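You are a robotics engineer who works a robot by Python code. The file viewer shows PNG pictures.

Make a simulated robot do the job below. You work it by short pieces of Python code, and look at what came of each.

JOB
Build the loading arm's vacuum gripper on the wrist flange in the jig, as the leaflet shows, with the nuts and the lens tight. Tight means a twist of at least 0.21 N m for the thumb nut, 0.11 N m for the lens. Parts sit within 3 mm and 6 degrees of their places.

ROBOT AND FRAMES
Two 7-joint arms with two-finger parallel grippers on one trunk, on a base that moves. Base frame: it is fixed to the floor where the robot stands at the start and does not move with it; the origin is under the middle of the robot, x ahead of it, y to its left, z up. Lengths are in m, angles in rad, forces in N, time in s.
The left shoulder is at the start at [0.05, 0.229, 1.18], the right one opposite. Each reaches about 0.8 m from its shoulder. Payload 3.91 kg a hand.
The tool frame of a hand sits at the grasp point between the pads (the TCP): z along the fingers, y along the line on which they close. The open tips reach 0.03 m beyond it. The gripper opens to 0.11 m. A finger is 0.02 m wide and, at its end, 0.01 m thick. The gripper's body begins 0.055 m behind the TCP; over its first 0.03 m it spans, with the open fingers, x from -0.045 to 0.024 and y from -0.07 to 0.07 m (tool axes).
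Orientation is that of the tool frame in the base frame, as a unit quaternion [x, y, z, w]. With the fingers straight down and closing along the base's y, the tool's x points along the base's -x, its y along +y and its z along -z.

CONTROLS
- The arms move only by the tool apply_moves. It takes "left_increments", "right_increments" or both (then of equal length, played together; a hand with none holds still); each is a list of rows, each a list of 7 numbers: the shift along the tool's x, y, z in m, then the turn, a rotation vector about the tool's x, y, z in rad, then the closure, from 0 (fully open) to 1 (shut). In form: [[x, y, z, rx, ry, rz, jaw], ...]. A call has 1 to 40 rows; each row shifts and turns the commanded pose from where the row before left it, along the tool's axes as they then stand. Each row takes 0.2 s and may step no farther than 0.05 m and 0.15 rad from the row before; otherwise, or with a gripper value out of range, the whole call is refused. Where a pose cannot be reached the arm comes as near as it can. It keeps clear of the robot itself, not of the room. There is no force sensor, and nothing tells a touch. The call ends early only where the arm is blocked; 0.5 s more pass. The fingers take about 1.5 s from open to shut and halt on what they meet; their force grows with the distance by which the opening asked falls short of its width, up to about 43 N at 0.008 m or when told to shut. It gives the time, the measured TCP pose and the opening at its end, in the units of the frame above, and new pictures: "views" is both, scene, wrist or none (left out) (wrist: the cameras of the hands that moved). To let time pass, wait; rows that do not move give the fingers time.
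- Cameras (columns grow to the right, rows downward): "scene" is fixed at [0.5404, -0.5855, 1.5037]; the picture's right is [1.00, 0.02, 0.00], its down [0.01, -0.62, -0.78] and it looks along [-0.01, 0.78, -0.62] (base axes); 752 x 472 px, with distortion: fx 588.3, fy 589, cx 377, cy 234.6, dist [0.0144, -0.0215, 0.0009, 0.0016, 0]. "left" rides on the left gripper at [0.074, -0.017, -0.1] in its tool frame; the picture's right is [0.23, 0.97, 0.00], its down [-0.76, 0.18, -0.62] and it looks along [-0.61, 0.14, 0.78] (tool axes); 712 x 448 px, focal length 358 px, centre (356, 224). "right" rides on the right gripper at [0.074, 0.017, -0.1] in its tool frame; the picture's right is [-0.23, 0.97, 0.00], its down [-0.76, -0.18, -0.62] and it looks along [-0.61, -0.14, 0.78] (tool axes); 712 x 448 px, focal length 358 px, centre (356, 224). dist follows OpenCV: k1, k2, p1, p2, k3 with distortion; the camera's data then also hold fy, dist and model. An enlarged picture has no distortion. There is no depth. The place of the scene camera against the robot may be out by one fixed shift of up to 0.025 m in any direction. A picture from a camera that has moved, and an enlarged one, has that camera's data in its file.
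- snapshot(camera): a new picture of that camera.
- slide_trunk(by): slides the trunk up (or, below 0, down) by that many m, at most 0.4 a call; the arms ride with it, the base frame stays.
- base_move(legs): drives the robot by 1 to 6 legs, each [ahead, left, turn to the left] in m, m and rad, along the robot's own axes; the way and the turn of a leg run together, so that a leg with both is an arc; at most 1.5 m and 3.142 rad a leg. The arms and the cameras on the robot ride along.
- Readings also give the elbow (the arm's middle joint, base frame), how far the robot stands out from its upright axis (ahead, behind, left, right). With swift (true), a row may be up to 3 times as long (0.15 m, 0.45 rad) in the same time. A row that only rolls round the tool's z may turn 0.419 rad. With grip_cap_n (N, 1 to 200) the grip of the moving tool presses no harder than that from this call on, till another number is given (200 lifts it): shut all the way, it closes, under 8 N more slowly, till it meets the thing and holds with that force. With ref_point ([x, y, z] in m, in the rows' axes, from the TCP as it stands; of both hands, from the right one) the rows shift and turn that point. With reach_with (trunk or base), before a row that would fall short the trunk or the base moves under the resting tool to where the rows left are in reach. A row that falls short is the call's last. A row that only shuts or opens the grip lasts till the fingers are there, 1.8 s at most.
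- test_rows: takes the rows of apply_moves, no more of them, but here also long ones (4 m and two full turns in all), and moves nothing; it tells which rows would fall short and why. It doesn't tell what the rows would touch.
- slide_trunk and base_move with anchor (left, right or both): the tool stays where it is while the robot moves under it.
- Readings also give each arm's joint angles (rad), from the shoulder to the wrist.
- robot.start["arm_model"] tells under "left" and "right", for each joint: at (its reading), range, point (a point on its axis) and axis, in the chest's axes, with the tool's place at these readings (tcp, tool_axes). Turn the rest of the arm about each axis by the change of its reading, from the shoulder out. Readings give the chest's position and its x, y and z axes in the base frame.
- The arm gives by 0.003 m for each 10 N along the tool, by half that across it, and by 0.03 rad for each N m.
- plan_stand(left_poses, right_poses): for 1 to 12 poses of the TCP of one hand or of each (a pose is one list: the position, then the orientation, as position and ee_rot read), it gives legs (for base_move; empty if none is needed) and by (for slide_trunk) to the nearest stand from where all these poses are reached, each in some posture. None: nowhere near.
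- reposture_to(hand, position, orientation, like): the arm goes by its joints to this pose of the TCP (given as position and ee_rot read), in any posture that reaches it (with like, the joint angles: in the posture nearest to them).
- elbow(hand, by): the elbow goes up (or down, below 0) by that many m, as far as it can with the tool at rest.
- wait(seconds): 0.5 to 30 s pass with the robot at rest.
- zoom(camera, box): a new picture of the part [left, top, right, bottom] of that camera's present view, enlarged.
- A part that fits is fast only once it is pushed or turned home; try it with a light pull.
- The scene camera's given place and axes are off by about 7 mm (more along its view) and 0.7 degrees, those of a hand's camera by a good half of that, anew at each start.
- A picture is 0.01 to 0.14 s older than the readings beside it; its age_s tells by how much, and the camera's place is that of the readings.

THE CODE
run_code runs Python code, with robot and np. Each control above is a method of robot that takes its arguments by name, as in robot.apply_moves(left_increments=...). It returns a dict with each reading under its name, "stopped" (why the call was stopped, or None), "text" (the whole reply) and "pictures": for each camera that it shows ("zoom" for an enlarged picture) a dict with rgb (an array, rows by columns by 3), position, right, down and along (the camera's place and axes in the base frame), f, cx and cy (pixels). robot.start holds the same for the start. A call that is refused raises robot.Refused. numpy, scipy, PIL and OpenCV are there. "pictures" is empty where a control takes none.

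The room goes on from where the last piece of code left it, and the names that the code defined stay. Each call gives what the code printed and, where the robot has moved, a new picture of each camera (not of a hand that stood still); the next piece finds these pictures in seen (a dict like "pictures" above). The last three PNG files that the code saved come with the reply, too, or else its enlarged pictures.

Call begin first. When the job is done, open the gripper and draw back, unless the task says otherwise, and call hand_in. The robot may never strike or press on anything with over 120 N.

Request:
begin()

```text
The code runs in /workdir/runs/start0.
time_s: 0.0
left_position: [0.3524, 0.2235, 1.1779]
left_ee_rot: [-0.001, 1.0, 0.0, 0.0]
left_finger_gap: 0.1101
left_joint angles: [-0.412, 2.314, 0.829, 2.032, 2.288, -1.497, 0.89]
left_elbow: [0.1521, 0.4498, 1.377]
right_position: [0.4036, -0.1037, 1.1882]
right_ee_rot: [0.0, 1.0, 0.0, 0.001]
right_finger_gap: 0.1097
right_joint angles: [2.194, 0.543, -1.716, 1.738, -1.018, 1.667, -1.958]
right_elbow: [0.2737, -0.3737, 1.3402]
trunk travel left (down, up): [-0.4, 0.103]
robot x, y, heading: [0.0018, -0.0002, 0.002]
stands out: [0.449, 0.295, 0.52, 0.434]
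chest position: [0.0001, 0.0004, 1.1803]
chest axes: [[1.0, 0.0, 0.0], [0.0, 1.0, 0.0], [0.0, 0.0, 1.0]]
at 0 s; pictures: scene, right, left
```

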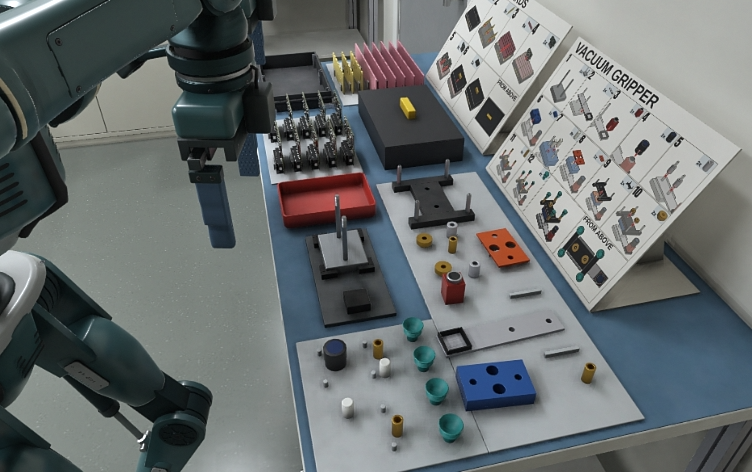

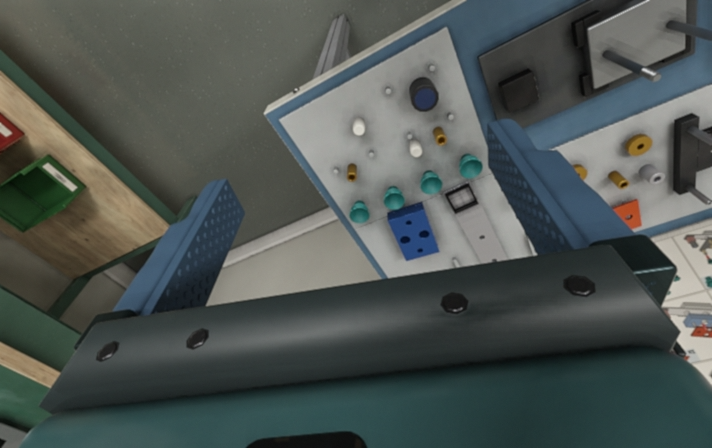

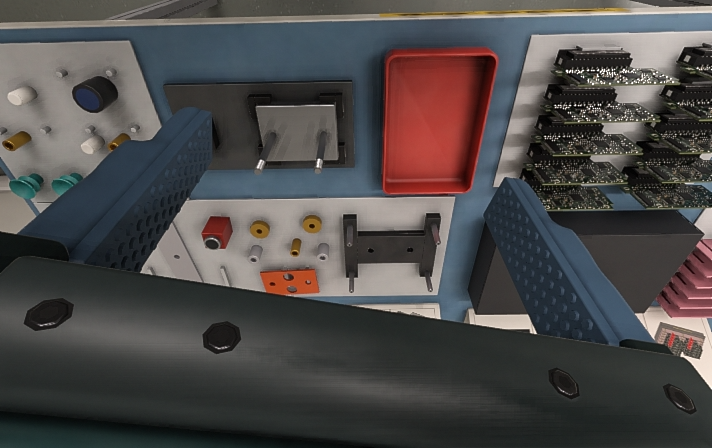

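```python
from PIL import Image
import cv2
print(robot.start.keys())
def save(p,name):
    Image.fromarray(p['rgb']).save(name)
r=robot.zoom(camera='scene',box=[480,30,750,320])
p=r['pictures']['zoom']; print(p['rgb'].shape, {k:v for k,v in p.items() if k!='rgb'})
save(p,'a.png')
r=robot.zoom(camera='scene',box=[290,290,650,472]); save(r['pictures']['zoom'],'b.png')
r=robot.zoom(camera='scene',box=[290,150,590,340]); save(r['pictures']['zoom'],'c.png')
print(robot.start['arm_model'])
```

```text
dict_keys(['stopped', 'text', 'time_s', 'left_position', 'left_ee_rot', 'left_finger_gap', 'left_joint angles', 'left_elbow', 'right_position', 'right_ee_rot', 'right_finger_gap', 'right_joint angles', 'right_elbow', 'trunk travel left (down, up)', 'robot x, y, heading', 'stands out', 'chest position', 'chest axes', 'pictures', 'arm_model'])
(472, 752, 3) {'position': array([ 0.5404, -0.5855,  1.5037]), 'right': array([0.9998, 0.0179, 0.    ]), 'down': array([ 0.0111, -0.62  , -0.7845]), 'along': array([-0.0141,  0.7844, -0.6201]), 'f': 959.1, 'cx': 131.9, 'cy': 332.6, 'age_s': 0.135}
{'left': {'at': [-0.4126, 2.31448, 0.82973, 2.03191, 2.28848, -1.49714, 0.89082], 'range': [[-1.15192, 2.96706], [-0.40143, 2.56563], [-2.56563, 2.56563], [0.03491, 2.51327], [-2.86234, 2.86234], [-2.00713, 2.00713], [-3.00197, 3.00197]], 'point': [[0.05, 0.1646, 0.0], [0.05, 0.229, 0.0], [0.0752, 0.2974, 0.0577], [0.1509, 0.4472, 0.1968], [0.2235, 0.3815, 0.2029], [0.3516, 0.2235, 0.188], [0.3517, 0.2235, 0.133]], 'axis': [[0.0, -1.0, 0.0], [0.916, 0.0, -0.4011], [-0.2715, -0.736, -0.6201], [0.4765, 0.457, -0.7511], [-0.6281, 0.7747, 0.0729], [-0.7768, -0.6297, -0.0005], [-0.0008, 0.0002, 1.0]], 'slides': [False, False, False, False, False, False, False], 'tcp': [0.3518, 0.2235, -0.002], 'tool_axes':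 [[-1.0, -0.0012, -0.0008], [-0.0012, 1.0, -0.0002], [0.0008, -0.0002, -1.0]]}, 'right': {'at': [2.19475, 0.54332, -1.71548, 1.738, -1.01753, 1.66644, -1.95756], 'range': [[-1.15192, 2.96706], [-0.40143, 2.56563], [-2.56563, 2.56563], [0.03491, 2.51327], [-2.86234, 2.86234], [-2.00713, 2.00713], [-3.00197, 3.00197]], 'point': [[0.05, -0.1646, 0.0], [0.05, -0.229, 0.0], [0.1146, -0.2771, 0.0465], [0.2754, -0.3723, 0.1587], [0.3269, -0.2912, 0.1784], [0.4037, -0.1033, 0.198], [0.4038, -0.1033, 0.143]], 'axis': [[0.0, -1.0, 0.0], [0.5842, 0.0, -0.8116], [0.6947, -0.517, 0.5001], [-0.5176, 0.1234, 0.8467], [0.3767, 0.9213, 0.0961], [-0.9256, 0.3785, -0.0003], [0.0005, 0.0004, -1.0]], 'slides': [False, False, False, False, False, False, False], 'tcp': [0.4038, -0.1032, 0.008], 'tool_axes': [[-1.0, 0.0015, -0.0005], [0.0015, 1.0, 0.0004], [0.0005, 0.0004, -1.0]]}}
at 0 s; pictures: a.png, b.png, c.png
```

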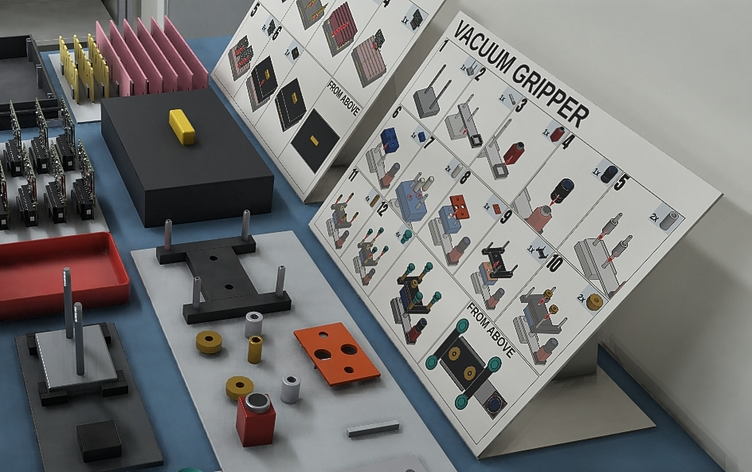

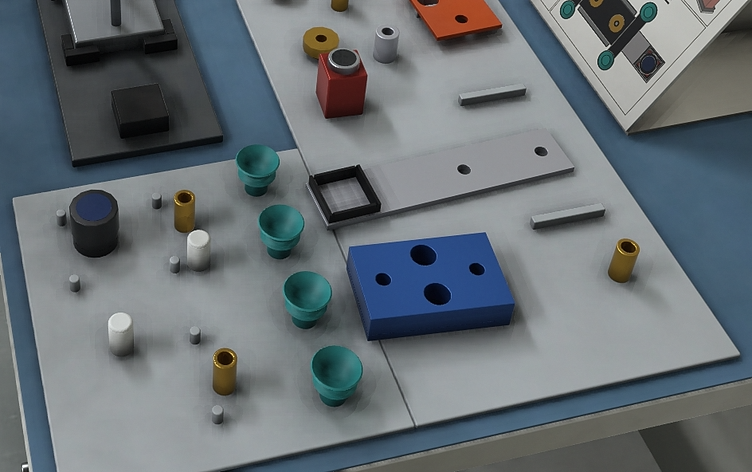

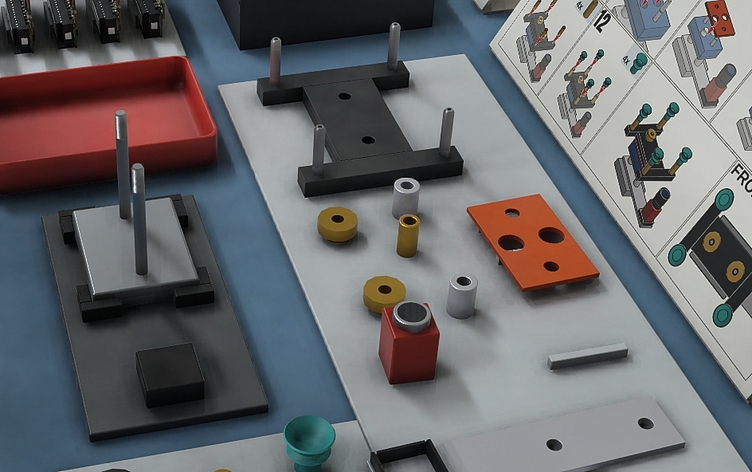

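```python
def K_of(p):
    return np.array([[p['f'],0,p['cx']],[0,p.get('fy',p['f']),p['cy']],[0,0,1]])
def Rc_of(p):
    return np.array([p['right'],p['down'],p['along']])
def ray(p,u,v):
    if 'dist' in p and p['dist'] is not None and np.any(p['dist']):
        xy=cv2.undistortPoints(np.array([[[u,v]]],float),K_of(p),np.array(p['dist'],float))[0,0]
    else:
        xy=[(u-p['cx'])/p['f'],(v-p['cy'])/p.get('fy',p['f'])]
    d=Rc_of(p).T@np.array([xy[0],xy[1],1.0]); return d/np.linalg.norm(d)
def proj(p,X):
    X=np.asarray(X,float); c=(X-p['position'])@Rc_of(p).T
    c=np.atleast_2d(c)
    if 'dist' in p and p['dist'] is not None and np.any(p['dist']):
        o=cv2.projectPoints(c,np.zeros(3),np.zeros(3),K_of(p),np.array(p['dist'],float))[0][:,0]
    else:
        o=np.stack([c[:,0]/c[:,2]*p['f']+p['cx'],c[:,1]/c[:,2]*p.get('fy',p['f'])+p['cy']],1)
    return o[0] if X.ndim==1 else o
def onz(p,u,v,z):
    d=ray(p,u,v); return p['position']+d*(z-p['position'][2])/d[2]
def tri(obs):
    A=np.zeros((3,3));b=np.zeros(3)
    for p,u,v in obs:
        d=ray(p,u,v); M=np.eye(3)-np.outer(d,d); A+=M; b+=M@p['position']
    X=np.linalg.solve(A,b)
    return X,[np.round(proj(p,X)-[u,v],1) for p,u,v in obs]
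S0=robot.start['pictures']['scene']; print({k:v for k,v in S0.items() if k!='rgb'})
zs=[]
for y in range(30,320,70):
    for x in range(480,740,115):
        x2=min(x,752-126)
        zs.append(robot.zoom(camera='scene',box=[x2,y,x2+126,y+79])['pictures']['zoom'])
# corners of leaflet in scene
cs=np.array([[579,37],[741,149],[591,311],[486,167]],float)
W,H=1800,1500
dirs=np.array([ray(S0,*c) for c in cs])
def mosaic(zs,dirs,W,H,pad=20):
    out=np.zeros((H,W,3),np.float32); wt=np.zeros((H,W),np.float32)
    dst=np.array([[pad,pad],[W-pad,pad],[W-pad,H-pad],[pad,H-pad]],np.float32)
    for z in zs:
        src=proj(z,z['position']+dirs).astype(np.float32)
        Hm=cv2.getPerspectiveTransform(src,dst)
        im=cv2.warpPerspective(z['rgb'].astype(np.float32),Hm,(W,H),flags=cv2.INTER_CUBIC)
        m=np.zeros(z['rgb'].shape[:2],np.float32); m[4:-4,4:-4]=1
        m=cv2.warpPerspective(m,Hm,(W,H))
        out+=im*m[...,None]; wt+=m
    return np.clip(out/np.maximum(wt,1e-3)[...,None],0,255).astype(np.uint8)
m=mosaic(zs,dirs,1800,1300)
Image.fromarray(m).save('leaf.png')
```

```text
{'position': array([ 0.5404, -0.5855,  1.5037]), 'right': array([0.9998, 0.0179, 0.    ]), 'down': array([ 0.0111, -0.62  , -0.7845]), 'along': array([-0.0141,  0.7844, -0.6201]), 'f': 588.3, 'cx': 377.0, 'cy': 234.6, 'fy': 589.0, 'dist': array([ 0.0144, -0.0215,  0.0009,  0.0016,  0.    ]), 'model': 'radial', 'age_s': 0.135}
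at 0 s; pictures: leaf.png
```

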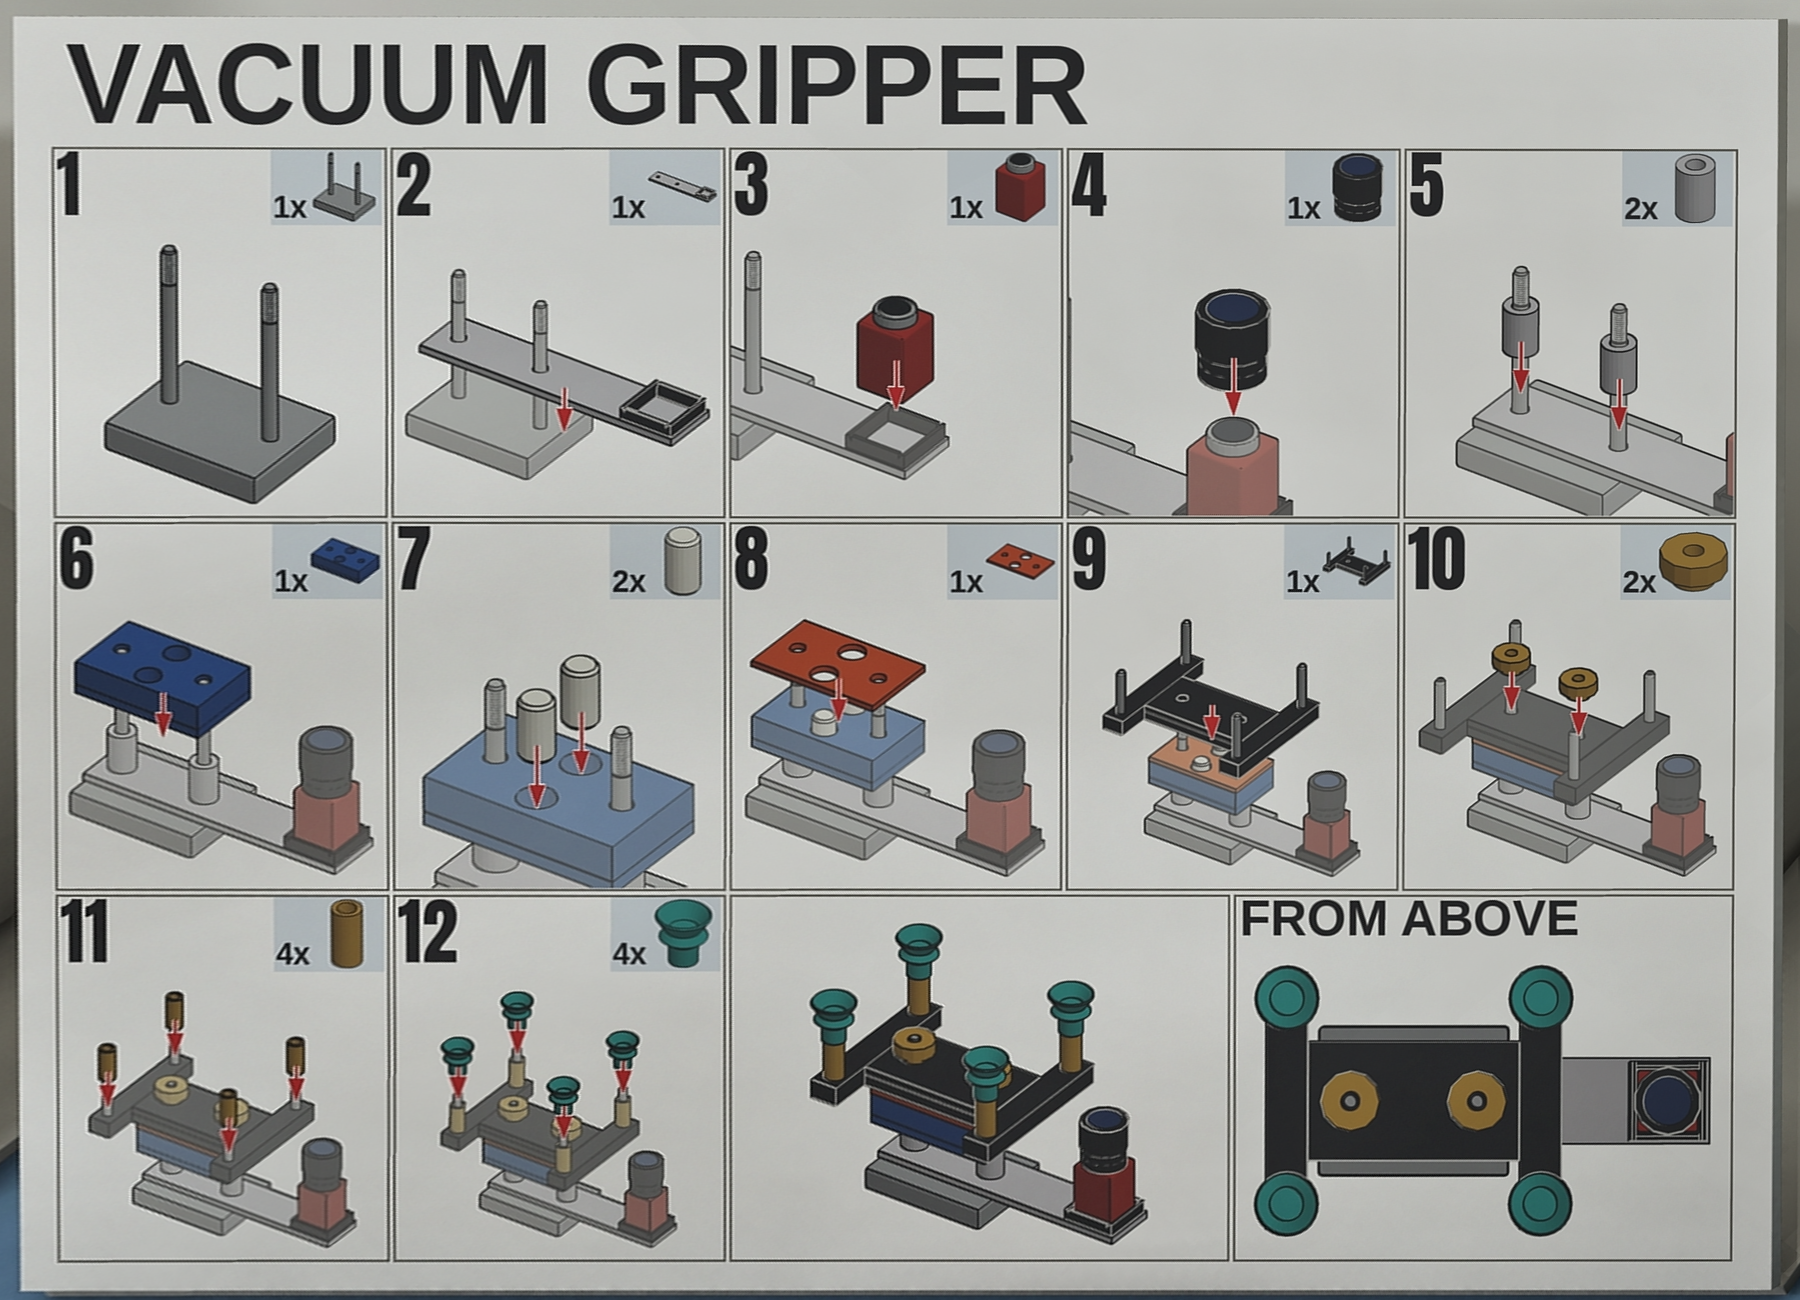

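```python
L0=robot.start['pictures']['left'];R0=robot.start['pictures']['right']
print({k:v for k,v in L0.items() if k!='rgb'})
print({k:v for k,v in R0.items() if k!='rgb'})
print('stud',tri([(S0,337,197),(L0,318,170)]))
print('stud',tri([(S0,344,218),(L0,258,170),(R0,657,77)]))
print('jig corner',tri([(S0,324,326),(L0,165,85),(R0,479,57)]))
print('nut',tri([(S0,424,239),(L0,312,223),(R0,640,146)]))
print('lens',tri([(S0,335,347),(L0,87,99),(R0,425,98)]))
def Z(cam,box,name=None):
    p=robot.zoom(camera=cam,box=[int(b) for b in box])['pictures']['zoom']
    if name: save(p,name)
    return p
def grid(ims,name,cols=2):
    ims=[i['rgb'] if isinstance(i,dict) else i for i in ims]
    h=max(i.shape[0] for i in ims); w=max(i.shape[1] for i in ims)
    rows=(len(ims)+cols-1)//cols
    o=np.zeros((rows*h,cols*w,3),np.uint8)
    for k,i in enumerate(ims):
        o[(k//cols)*h:(k//cols)*h+i.shape[0],(k%cols)*w:(k%cols)*w+i.shape[1]]=i
    Image.fromarray(o).save(name)
grid([Z('scene',b) for b in ([300,325,426,404],[330,385,456,464],[425,205,551,284],[380,155,506,234])],'a.png')
grid([Z('scene',b) for b in ([290,190,416,269],[290,255,416,334],[430,295,556,374],[450,335,576,414])],'b.png')
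Image.fromarray(m[140:520,1060:1740]).resize((1360,760),Image.LANCZOS).save('c.png')
```

```text
{'position': array([0.2778, 0.2067, 1.2776]), 'right': array([-2.269e-01,  9.739e-01,  1.000e-04]), 'down': array([0.7614, 0.1773, 0.6237]), 'along': array([ 0.6074,  0.1417, -0.7817]), 'f': 358.3, 'cx': 356.0, 'cy': 224.0, 'age_s': 0.128}
{'position': array([ 0.33  , -0.0857,  1.2887]), 'right': array([ 2.280e-01,  9.736e-01, -8.000e-04]), 'down': array([ 0.7609, -0.1778,  0.624 ]), 'along': array([ 0.6074, -0.1429, -0.7814]), 'f': 358.3, 'cx': 356.0, 'cy': 224.0, 'age_s': 0.123}
stud (array([0.46355974, 0.20942029, 0.95586818]), [array([ 1.8, -1.4]), array([-0.8, -3.7])])
stud (array([0.47996248, 0.15010088, 0.95819027]), [array([ 2.7, -1.9]), array([-1.3, -0.4]), array([-1.3, -5.2])])
jig corner (array([0.45680747, 0.02153523, 0.85443304]), [array([ 4.4, -3. ]), array([-0.6, -0.1]), array([-3.6, -5.9])])
nut (array([0.61097137, 0.21739444, 0.86580173]), [array([ 1.8, -2.4]), array([-0.4,  0.1]), array([-2.6, -3.4])])
lens (array([ 0.47804656, -0.04708931,  0.88714585]), [array([ 3.5, -3.2]), array([0.8, 0.3]), array([-4.5, -4.3])])
at 0 s; pictures: a.png, b.png, c.png
```

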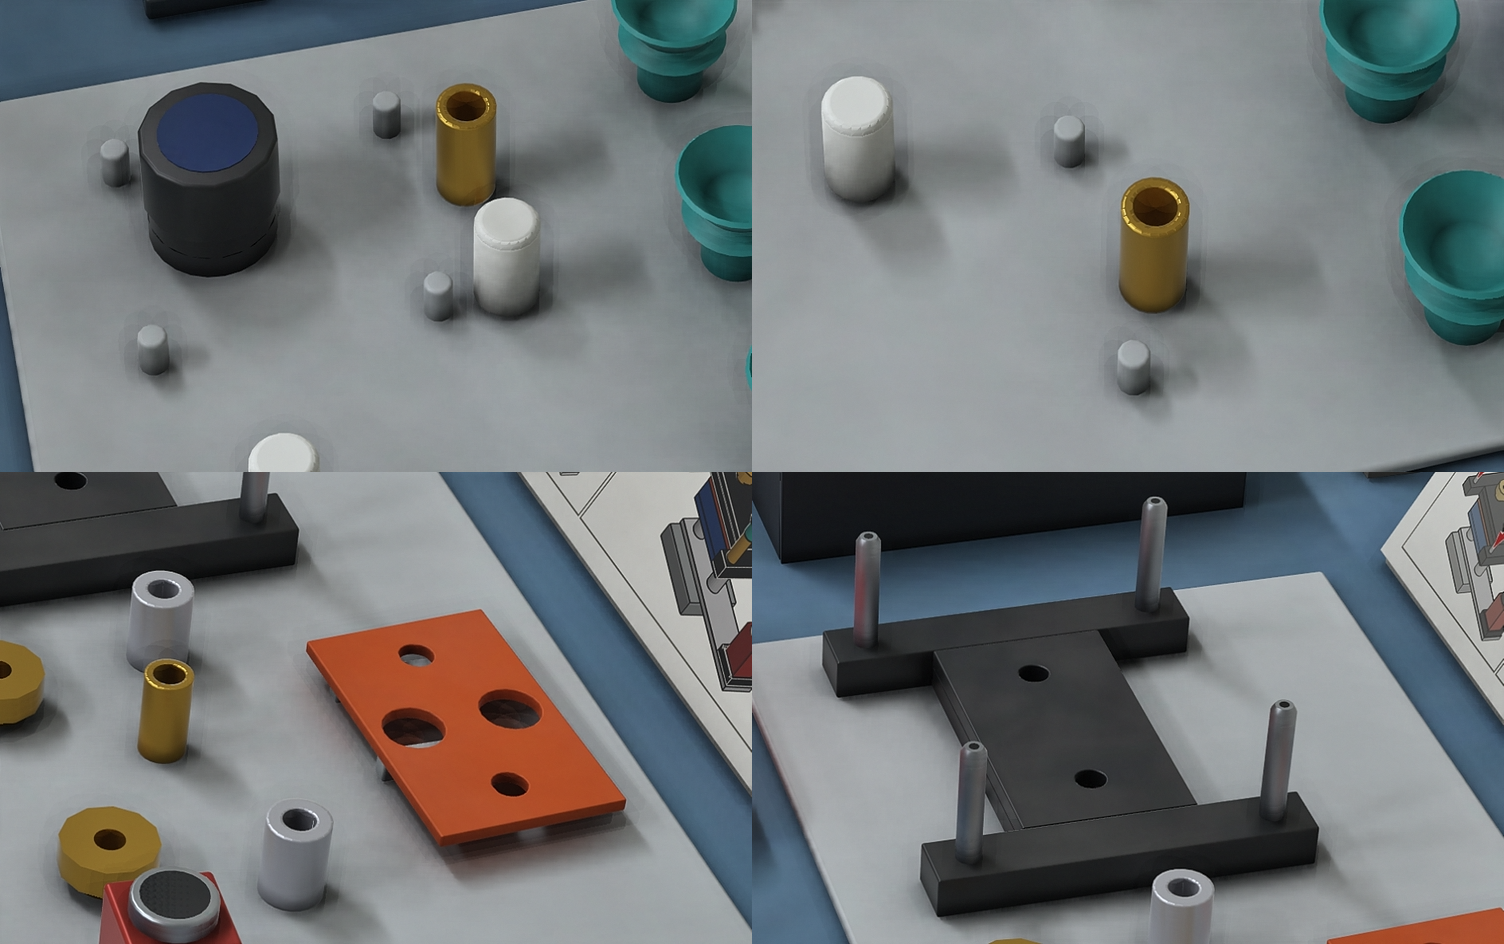

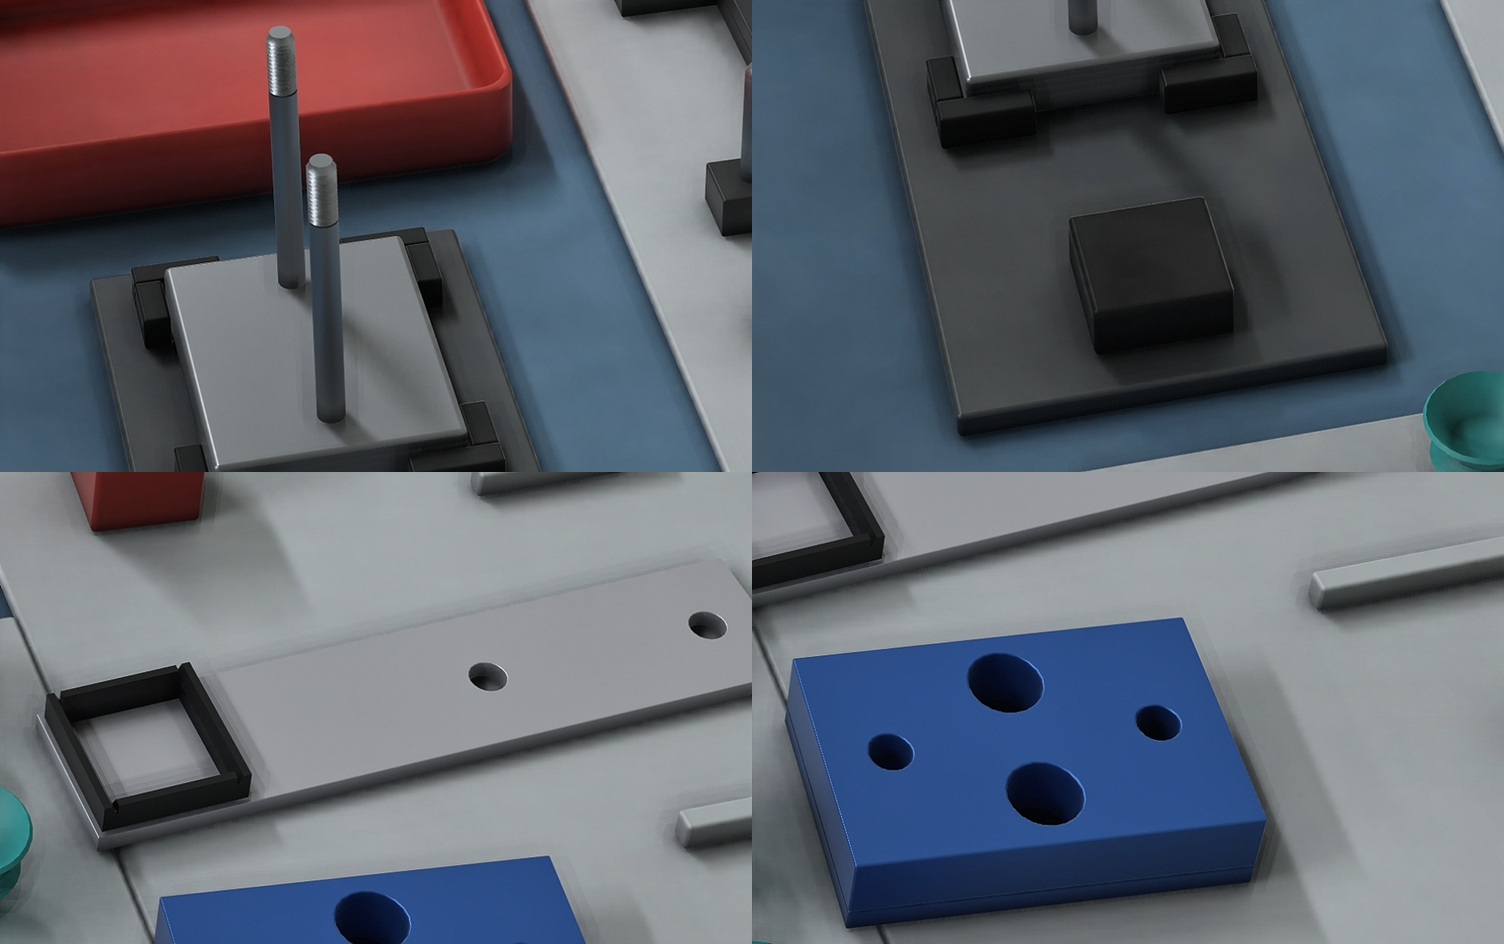

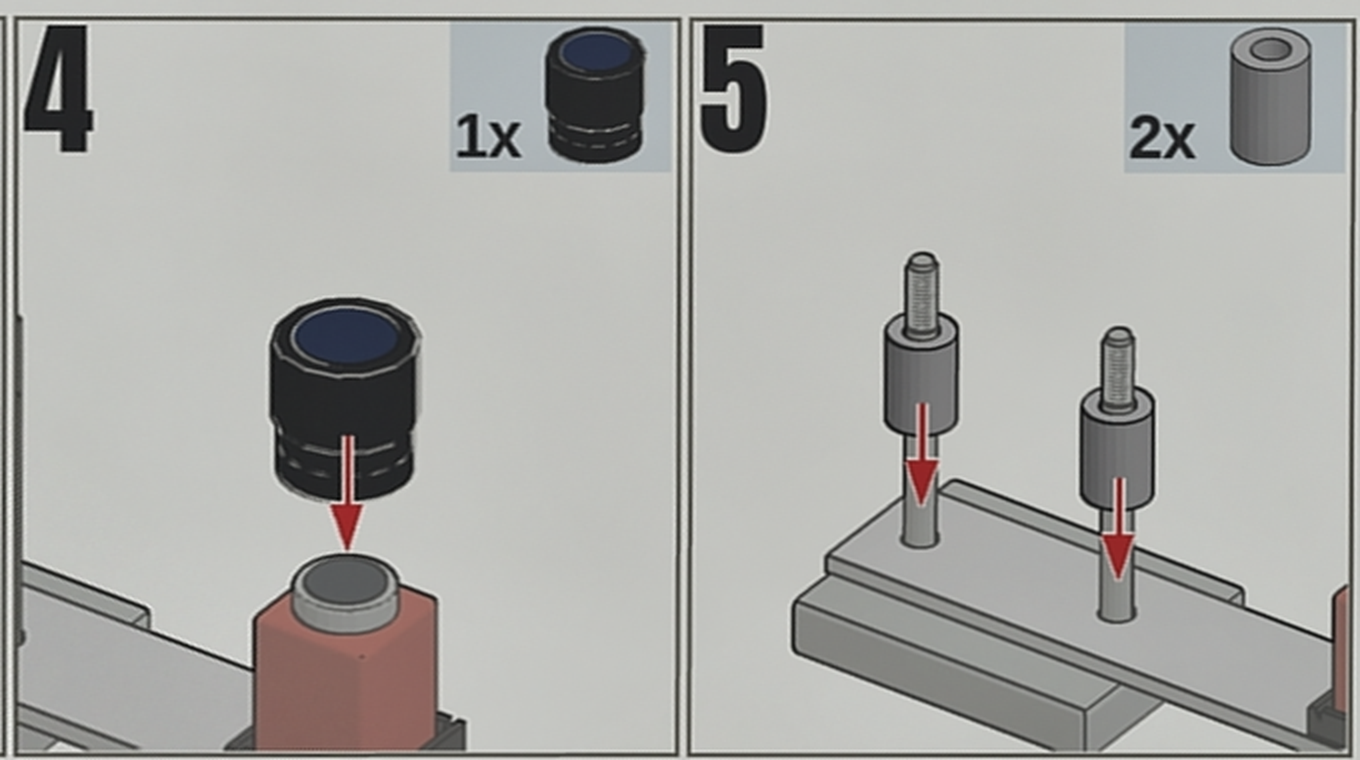

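```python
def topview(p,z,x0,x1,y0,y1,res,gridstep=None):
    xs=np.arange(x1,x0,-res); ys=np.arange(y1,y0,-res)
    XX,YY=np.meshgrid(xs,ys,indexing='ij')
    P=np.stack([XX.ravel(),YY.ravel(),np.full(XX.size,z)],1)
    uv=proj(p,P).reshape(len(xs),len(ys),2).astype(np.float32)
    im=cv2.remap(p['rgb'],uv[...,0],uv[...,1],cv2.INTER_CUBIC)
    if gridstep:
        for x in np.arange(np.ceil(x0/gridstep)*gridstep,x1,gridstep):
            r=int(round((x1-x)/res)); cv2.line(im,(0,r),(12,r),(255,255,0),1); cv2.putText(im,'%.3f'%x,(14,r+4),0,0.4,(255,255,0),1)
        for y in np.arange(np.ceil(y0/gridstep)*gridstep,y1,gridstep):
            c=int(round((y1-y)/res)); cv2.line(im,(c,0),(c,12),(255,255,0),1); cv2.putText(im,'%.3f'%y,(c-18,24),0,0.4,(255,255,0),1)
    return im
Image.fromarray(topview(S0,0.853,0.3,1.0,-0.3,0.6,0.0007,0.05)).save('a.png')
print(robot.start['text'])
```

```text
time_s: 0.0
left_position: [0.3524, 0.2235, 1.1779]
left_ee_rot: [-0.001, 1.0, 0.0, 0.0]
left_finger_gap: 0.1101
left_joint angles: [-0.412, 2.314, 0.829, 2.032, 2.288, -1.497, 0.89]
left_elbow: [0.1521, 0.4498, 1.377]
right_position: [0.4036, -0.1037, 1.1882]
right_ee_rot: [0.0, 1.0, 0.0, 0.001]
right_finger_gap: 0.1097
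right_joint angles: [2.194, 0.543, -1.716, 1.738, -1.018, 1.667, -1.958]
right_elbow: [0.2737, -0.3737, 1.3402]
trunk travel left (down, up): [-0.4, 0.103]
robot x, y, heading: [0.0018, -0.0002, 0.002]
stands out: [0.449, 0.295, 0.52, 0.434]
chest position: [0.0001, 0.0004, 1.1803]
chest axes: [[1.0, 0.0, 0.0], [0.0, 1.0, 0.0], [0.0, 0.0, 1.0]]
at 0 s; pictures: a.png
```

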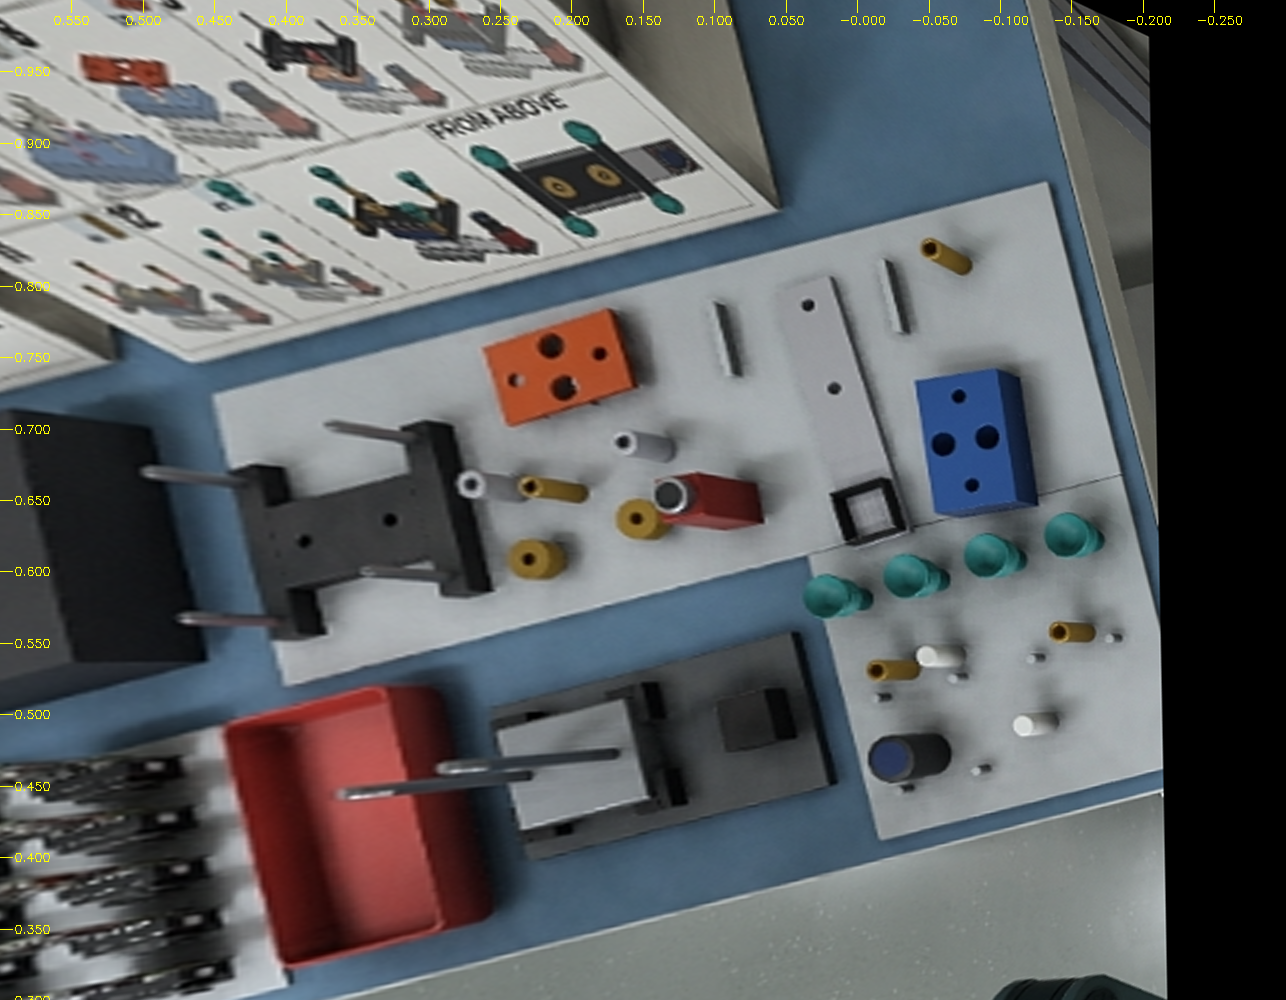

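```python
from scipy.spatial.transform import Rotation as Rot
def ony(p,u,v,y):
    d=ray(p,u,v); return p['position']+d*(y-p['position'][1])/d[1]
for y in (-0.08,0,0.08):
    print(y,'knee',ony(S0,212,395,y).round(3),'waist',ony(S0,45,275,y).round(3),'chest',ony(S0,68,190,y).round(3))
TH=0.245
def Rdown(yaw):  # yaw 0: tool x along base -x
    return Rot.from_euler('z',yaw).as_matrix()@np.diag([-1.,1,-1])
def pose7(p,R): return list(map(float,p))+list(map(float,Rot.from_matrix(R).as_quat()))
Rr=[pose7([0.81,-0.07,0.9],Rdown(TH)),pose7([0.47,0.18,1.0],Rdown(TH)),pose7([0.47,-0.05,0.9],Rdown(TH)),pose7([0.7,-0.08,0.9],Rdown(TH+1.57))]
Ll=[pose7([0.62,0.35,0.9],Rdown(TH)),pose7([0.47,0.18,1.0],Rdown(TH)),pose7([0.73,0.2,0.9],Rdown(TH))]
print(robot.plan_stand(left_poses=Ll,right_poses=Rr)['text'])
print(robot.plan_stand(right_poses=Rr+Ll)['text'])
Z('scene',[0,150,330,472],'a.png')
```

```text
-0.08 knee [ 0.299 -0.08   0.814] waist [ 0.141 -0.08   1.038] chest [ 0.208 -0.08   1.159]
0 knee [0.261 0.    0.705] waist [0.078 0.    0.965] chest [0.156 0.    1.104]
0.08 knee [0.223 0.08  0.596] waist [0.015 0.08  0.891] chest [0.103 0.08  1.05 ]
legs: [[0.225, 0.0, 0.0]]
by: -0.2
legs: [[0.15, 0.075, 0.0], [0.0, 0.0, 1.047]]
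by: -0.3
at 0 s; pictures: scene, a.png
```

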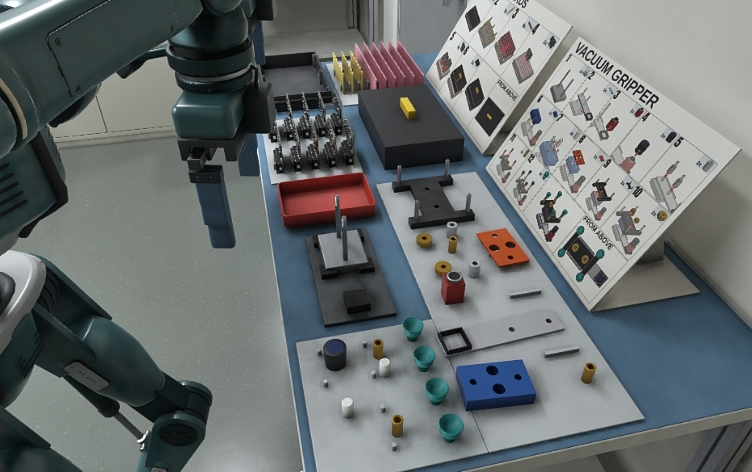

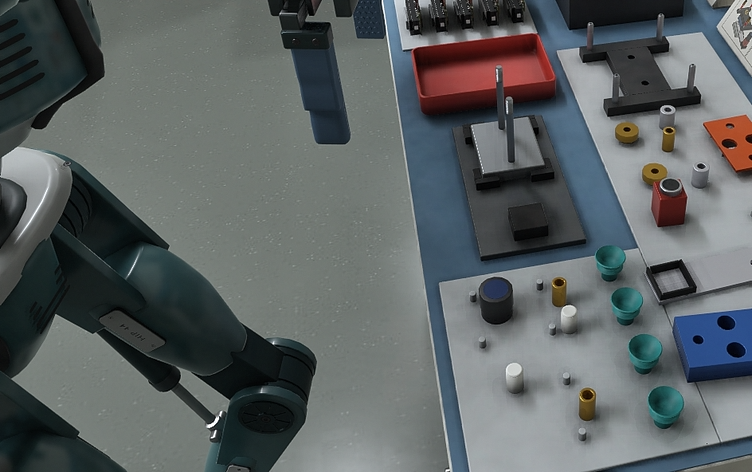

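```python
ST=dict(robot.start)
JAW={'left':0.0,'right':0.0}
def upd(r):
    for k,v in r.items():
        if k not in('pictures','text'): ST[k]=v
    if r.get('stopped'): print('STOPPED:',r['stopped'])
    return r
def cur(h):
    return np.array(ST[h+'_position'],float),Rot.from_quat(ST[h+'_ee_rot']).as_matrix()
def mkrows(p0,R0_,p1,R1,jaw,step=0.04,astep=0.13,n=None):
    rv=Rot.from_matrix(R0_.T@R1).as_rotvec()
    roll=np.linalg.norm(rv[:2])<1e-9
    N=max(1,int(np.ceil(np.linalg.norm(p1-p0)/step)),int(np.ceil(np.linalg.norm(rv)/astep)))
    if n: N=max(N,n)
    rows=[];R=R0_.copy();dR=Rot.from_rotvec(rv/N).as_matrix()
    for i in range(N):
        rows.append([*map(float,R.T@(p1-p0)/N),*map(float,rv/N),float(jaw)]); R=R@dR
    return rows
def play(h,rows,**kw):
    r=None
    for i in range(0,len(rows),40):
        r=upd(robot.apply_moves(**{h+'_increments':rows[i:i+40]},**kw))
        if r.get('stopped'): break
    return r
def go(h,p=None,R=None,jaw=None,step=0.04,astep=0.13,n=None,**kw):
    p0,R0_=cur(h)
    p=p0 if p is None else np.array(p,float); R=R0_ if R is None else R
    if jaw is not None: JAW[h]=jaw
    r=play(h,mkrows(p0,R0_,p,R,JAW[h],step,astep,n),**kw)
    p2,R2=cur(h)
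    ST['err']=(p2-p,Rot.from_matrix(R2@R.T).as_rotvec())
    return r
def err(): return 'err mm %s mrad %s'%((ST['err'][0]*1e3).round(1),(ST['err'][1]*1e3).round(1))
r=go('right',[0.40,-0.15,1.19],Rdown(np.pi*0.85)); print(r['text'],err())
```

```text
time_s: 2.6
left_position: [0.352, 0.2235, 1.1779]
left_ee_rot: [-0.001, 1.0, 0.0, 0.0]
left_finger_gap: 0.1101
left_joint angles: [-0.414, 2.314, 0.829, 2.032, 2.288, -1.497, 0.89]
left_elbow: [0.1521, 0.4498, 1.377]
right_position: [0.4012, -0.124, 1.1895]
right_ee_rot: [-0.556, 0.831, 0.002, 0.003]
right_finger_gap: 0.1097
right_joint angles: [1.789, 0.567, -1.189, 1.772, -1.265, 2.004, -3.011]
right_elbow: [0.3142, -0.3794, 1.2452]
right hand out of reach, approached as far as the arm can: row 10 (row 10: joint 6, 7 at its end (1 is at the shoulder); short by 0.002 m and 0.087 rad)
right joints allow a turn about the tool's z of: [6.283, 0.0]
trunk travel left (down, up): [-0.4, 0.103]
robot x, y, heading: [0.0018, -0.0002, 0.002]
stands out: [0.47, 0.295, 0.52, 0.448]
chest position: [-0.0002, 0.0005, 1.1802]
chest axes: [[1.0, 0.0, 0.0003], [0.0, 1.0, -0.0001], [-0.0003, 0.0001, 1.0]] err mm [ 1.2 26.  -0.5] mrad [    7.4     2.7 -1491. ]
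at 3 s; pictures: scene, right
```

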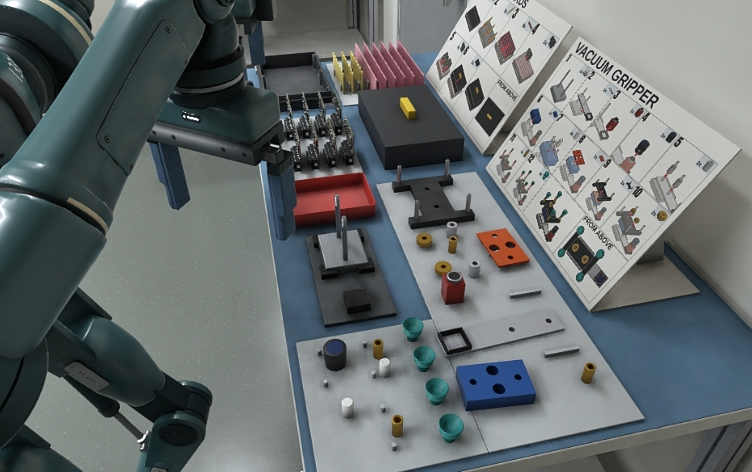

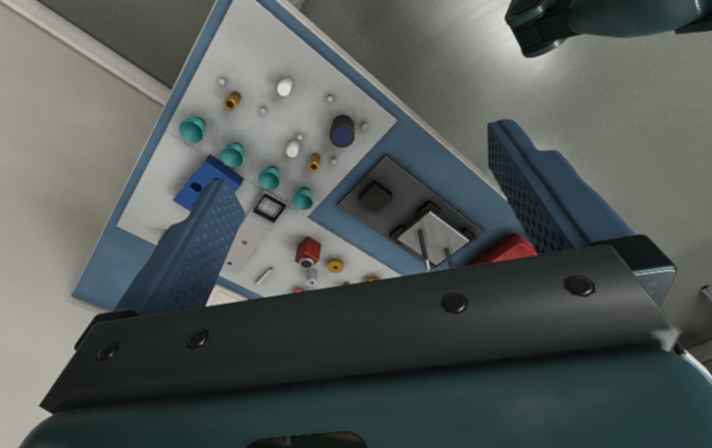

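```python
R1=dict(seen)['right']
r=go('right',[0.40,-0.15,1.19],Rdown(-0.8)); print(err())
r=go('right',[0.40,-0.15,1.19],Rdown(-2.7)); print(r['text'],err())
```

```text
err mm [ 0.2  0.3 -0.7] mrad [-2.9  3.4 -3. ]
time_s: 9.6
left_position: [0.3524, 0.2234, 1.1777]
left_ee_rot: [-0.001, 1.0, 0.0, 0.0]
left_finger_gap: 0.1101
left_joint angles: [-0.414, 2.314, 0.829, 2.033, 2.288, -1.496, 0.892]
left_elbow: [0.1502, 0.4468, 1.3769]
right_position: [0.4, -0.1496, 1.1891]
right_ee_rot: [0.976, 0.218, -0.001, -0.002]
right_finger_gap: 0.1097
right_joint angles: [2.429, 0.623, -2.016, 1.799, -0.892, 1.546, 0.569]
right_elbow: [0.2275, -0.3947, 1.3749]
right joints allow a turn about the tool's z of: [2.793, -3.84]
trunk travel left (down, up): [-0.4, 0.103]
robot x, y, heading: [0.0018, -0.0002, 0.002]
stands out: [0.499, 0.295, 0.52, 0.465]
chest position: [0.0001, 0.0004, 1.1807]
chest axes: [[1.0, 0.0, -0.0001], [0.0, 1.0, 0.0], [0.0001, 0.0, 1.0]] err mm [ 0.   0.4 -0.9] mrad [ 3.5  2.8 -2.1]
at 10 s; pictures: scene, right
```

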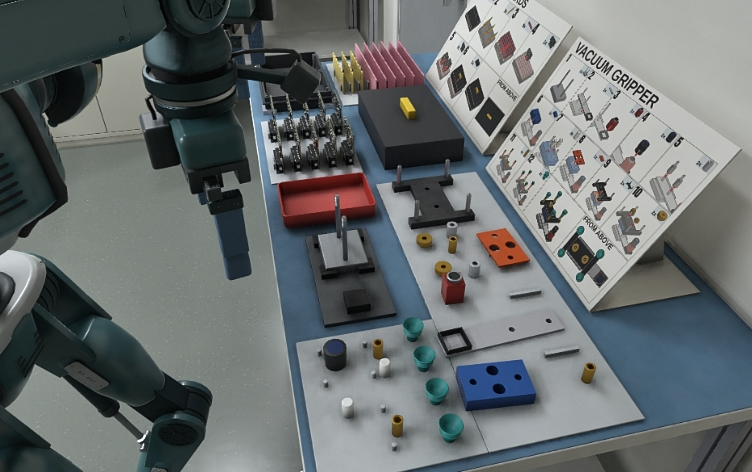

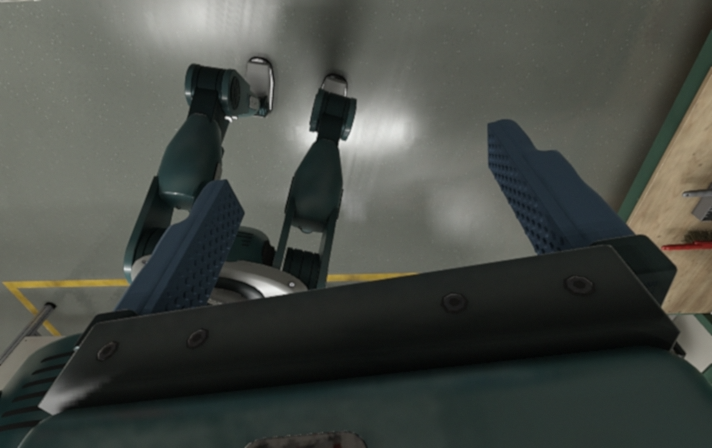

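```python
R2=seen['right']
print(R2['right'],R2['position'])
print(tri([(S0,180,420),(R2,215,90)]))
print(tri([(S0,180,420),(R2,333,115)]))
for z in (0.5,0.55,0.6):
    print(onz(R2,215,90,z).round(3),onz(R2,333,115,z).round(3))
print('feet',onz(R2,260,57,0.02).round(3),onz(R2,335,74,0.02).round(3))
print('table leg foot',onz(R0,341,17,0).round(3))
print('corner',onz(R0,265,109,0.85).round(3))
```

```text
[ 2.095e-01 -9.778e-01 -9.000e-04] [ 0.4745 -0.1337  1.2888]
(array([0.1215952 , 0.13389356, 0.43284268]), [array([3.4, 0.8]), array([-0.3,  3.2])])
(array([ 0.28516866, -0.14180799,  0.84198405]), [array([6. , 1.4]), array([-1.1,  6.2])])
[0.157 0.112 0.5  ] [ 0.155 -0.148  0.5  ]
[0.177 0.096 0.55 ] [ 0.175 -0.147  0.55 ]
[0.197 0.081 0.6  ] [ 0.196 -0.146  0.6  ]
feet [0.105 0.113 0.02 ] [ 0.104 -0.139  0.02 ]
table leg foot [ 0.509 -0.177  0.   ]
corner [ 0.466 -0.235  0.85 ]
at 10 s; pictures: none, as the robot has not moved
```

```python
r=go('right',[0.38,-0.15,1.19],Rdown(-1.2)); print(err())
r=upd(robot.base_move(legs=[[0,0,0.243],[0.16,0.02,0]])); print(r['text'])
```

```text
err mm [0.  0.  0.2] mrad [-1.7 -6.1  3.5]
time_s: 14.9
left_position: [0.438, 0.3623, 1.1778]
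left_ee_rot: [-0.124, 0.992, 0.0, 0.0]
left_finger_gap: 0.1101
left_joint angles: [-0.412, 2.314, 0.831, 2.032, 2.29, -1.497, 0.89]
left_elbow: [0.1868, 0.5278, 1.3768]
right_position: [0.5556, 0.0063, 1.1892]
right_ee_rot: [0.457, 0.889, 0.001, 0.003]
right_finger_gap: 0.1097
right_joint angles: [2.251, 0.703, -1.737, 1.874, -1.004, 1.688, -0.782]
right_elbow: [0.4907, -0.2826, 1.3341]
trunk travel left (down, up): [-0.4, 0.103]
robot x, y, heading: [0.1502, 0.0622, 0.25]
stands out: [0.45, 0.295, 0.52, 0.477]
chest position: [0.1504, 0.0588, 1.1794]
chest axes: [[0.9696, 0.2447, -0.0006], [-0.2447, 0.9696, -0.0001], [0.0006, 0.0002, 1.0]]
at 15 s; pictures: scene, right, left
```

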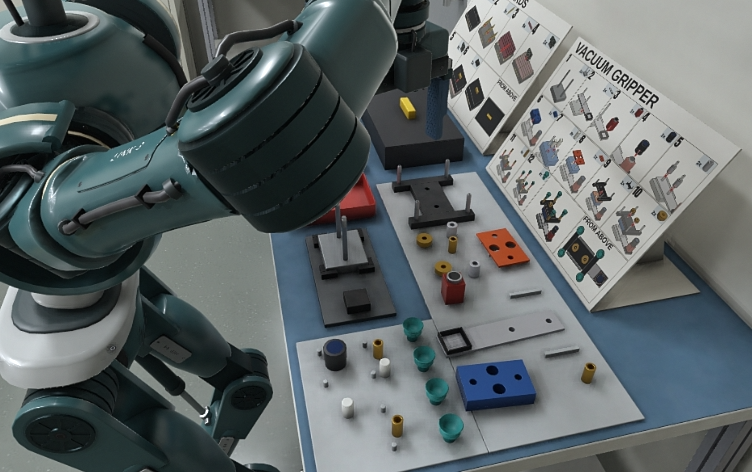

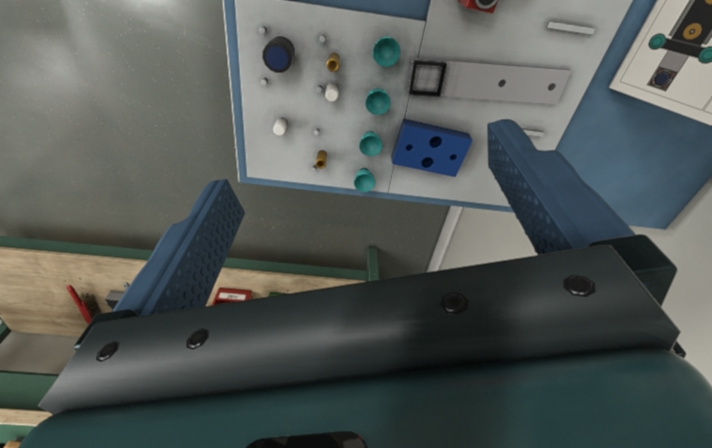

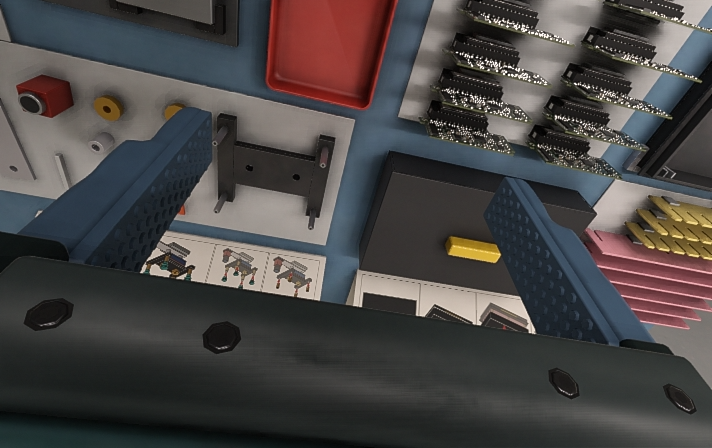

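```python
print(type(ST['right_ee_rot']),ST['right_ee_rot'])
def zoomat(cam,X,size,base=None,name=None):
    """zoom on 3D point X with a field of 'size' m (vertical)"""
    b=base if base is not None else (S0 if cam=='scene' else robot.snapshot(camera=cam)['pictures'][cam])
    bb=corr(b,cam)
    u,v=proj(bb,X); d=(np.asarray(X)-bb['position'])@bb['along']
    H,W=b['rgb'].shape[:2]
    hh=min(max(size*b['f']/d,H/6),H)/2; ww=hh*W/H
    u=min(max(u,ww),W-ww); v=min(max(v,hh),H-hh)
    z=robot.zoom(camera=cam,box=[int(max(0,round(u-ww))),int(max(0,round(v-hh))),int(min(W,round(u+ww))),int(min(H,round(v+hh)))])['pictures']['zoom']
    z['cam']=cam
    if name: save(z,name)
    return z
CAL={'left':np.zeros(7),'right':np.zeros(7),'scene':np.zeros(7)}
def corr(p,cam=None,c=None):
    cam=cam or p['cam']
    c=CAL[cam] if c is None else c
    q=dict(p); Rc=Rc_of(p)
    U,_,Vt=np.linalg.svd(Rc); Rc=U@Vt
    q['position']=p['position']+Rc.T@c[:3]
    Rn=Rot.from_rotvec(c[3:6]).as_matrix()@Rc
    q['right'],q['down'],q['along']=Rn
    q['f']=p['f']*(1+c[6])
    if 'fy' in p: q['fy']=p['fy']*(1+c[6])
    return q
def tilt(R,ax,ay): return R@Rot.from_rotvec([ax,ay,0]).as_matrix()
BL=np.array([0.69,-0.085,0.873])
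VR=[]
plan=[(-1.3,0,0,0.14),(-0.4,0,0,0.2),(0.5,0,0,0.13),(0.2,0.3,0,0.15),(-1.0,-0.3,0,0.15),(-2.0,0,0,0.12),(-2.8,0,0,0.2),(-3.6,0,0,0.13)]
for yaw,ax,ay,h in plan:
    R=tilt(Rdown(yaw),ax,ay)
    p=BL-R[:,2]*h
    r=go('right',p,R)
    z=zoomat('right',BL,0.11); z['tcp']=cur('right'); VR.append(z)
    print(yaw,err(),ST['right_joint angles'])
grid(VR,'a.png',3)
```

```text
<class 'list'> [0.457, 0.889, 0.001, 0.003]
-1.3 err mm [ 0.6  1.2 -0.7] mrad [ 0.  0. -7.] [1.913, 0.869, -1.969, 1.653, -1.36, 1.426, -0.866]
-0.4 err mm [ 0.5 -0.5  1.7] mrad [ 3.9 -0.8  5.6] [1.986, 0.874, -1.885, 1.627, -1.307, 1.562, -1.787]
0.5 err mm [-3.5 -0.1 -0.5] mrad [-5.8 -1.5  1.1] [1.834, 0.892, -1.894, 1.674, -1.421, 1.445, -2.651]
0.2 err mm [1.  1.9 0.2] mrad [ 1.1  2.8 -7.9] [1.881, 0.625, -1.95, 1.621, -1.491, 1.623, -2.15]
-1.0 err mm [ 0.9 -2.7 -0. ] mrad [-2.3 -2.8  6.1] [1.906, 1.199, -1.911, 2.044, -1.627, 1.229, -1.051]
-2.0 err mm [0.9 1.1 1.1] mrad [ 4.   4.9 -3.8] [1.838, 0.876, -1.93, 1.651, -1.407, 1.407, -0.162]
-2.8 err mm [-0.2  1.6  0.1] mrad [ 2.3 -1.6  0.2] [2.0, 0.866, -1.915, 1.628, -1.3, 1.546, 0.618]
-3.6 err mm [-0.3 -0.5 -0.1] mrad [-1.9  0.5  0.5] [1.927, 0.867, -2.025, 1.667, -1.358, 1.379, 1.429]
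at 30 s; pictures: scene, right
```

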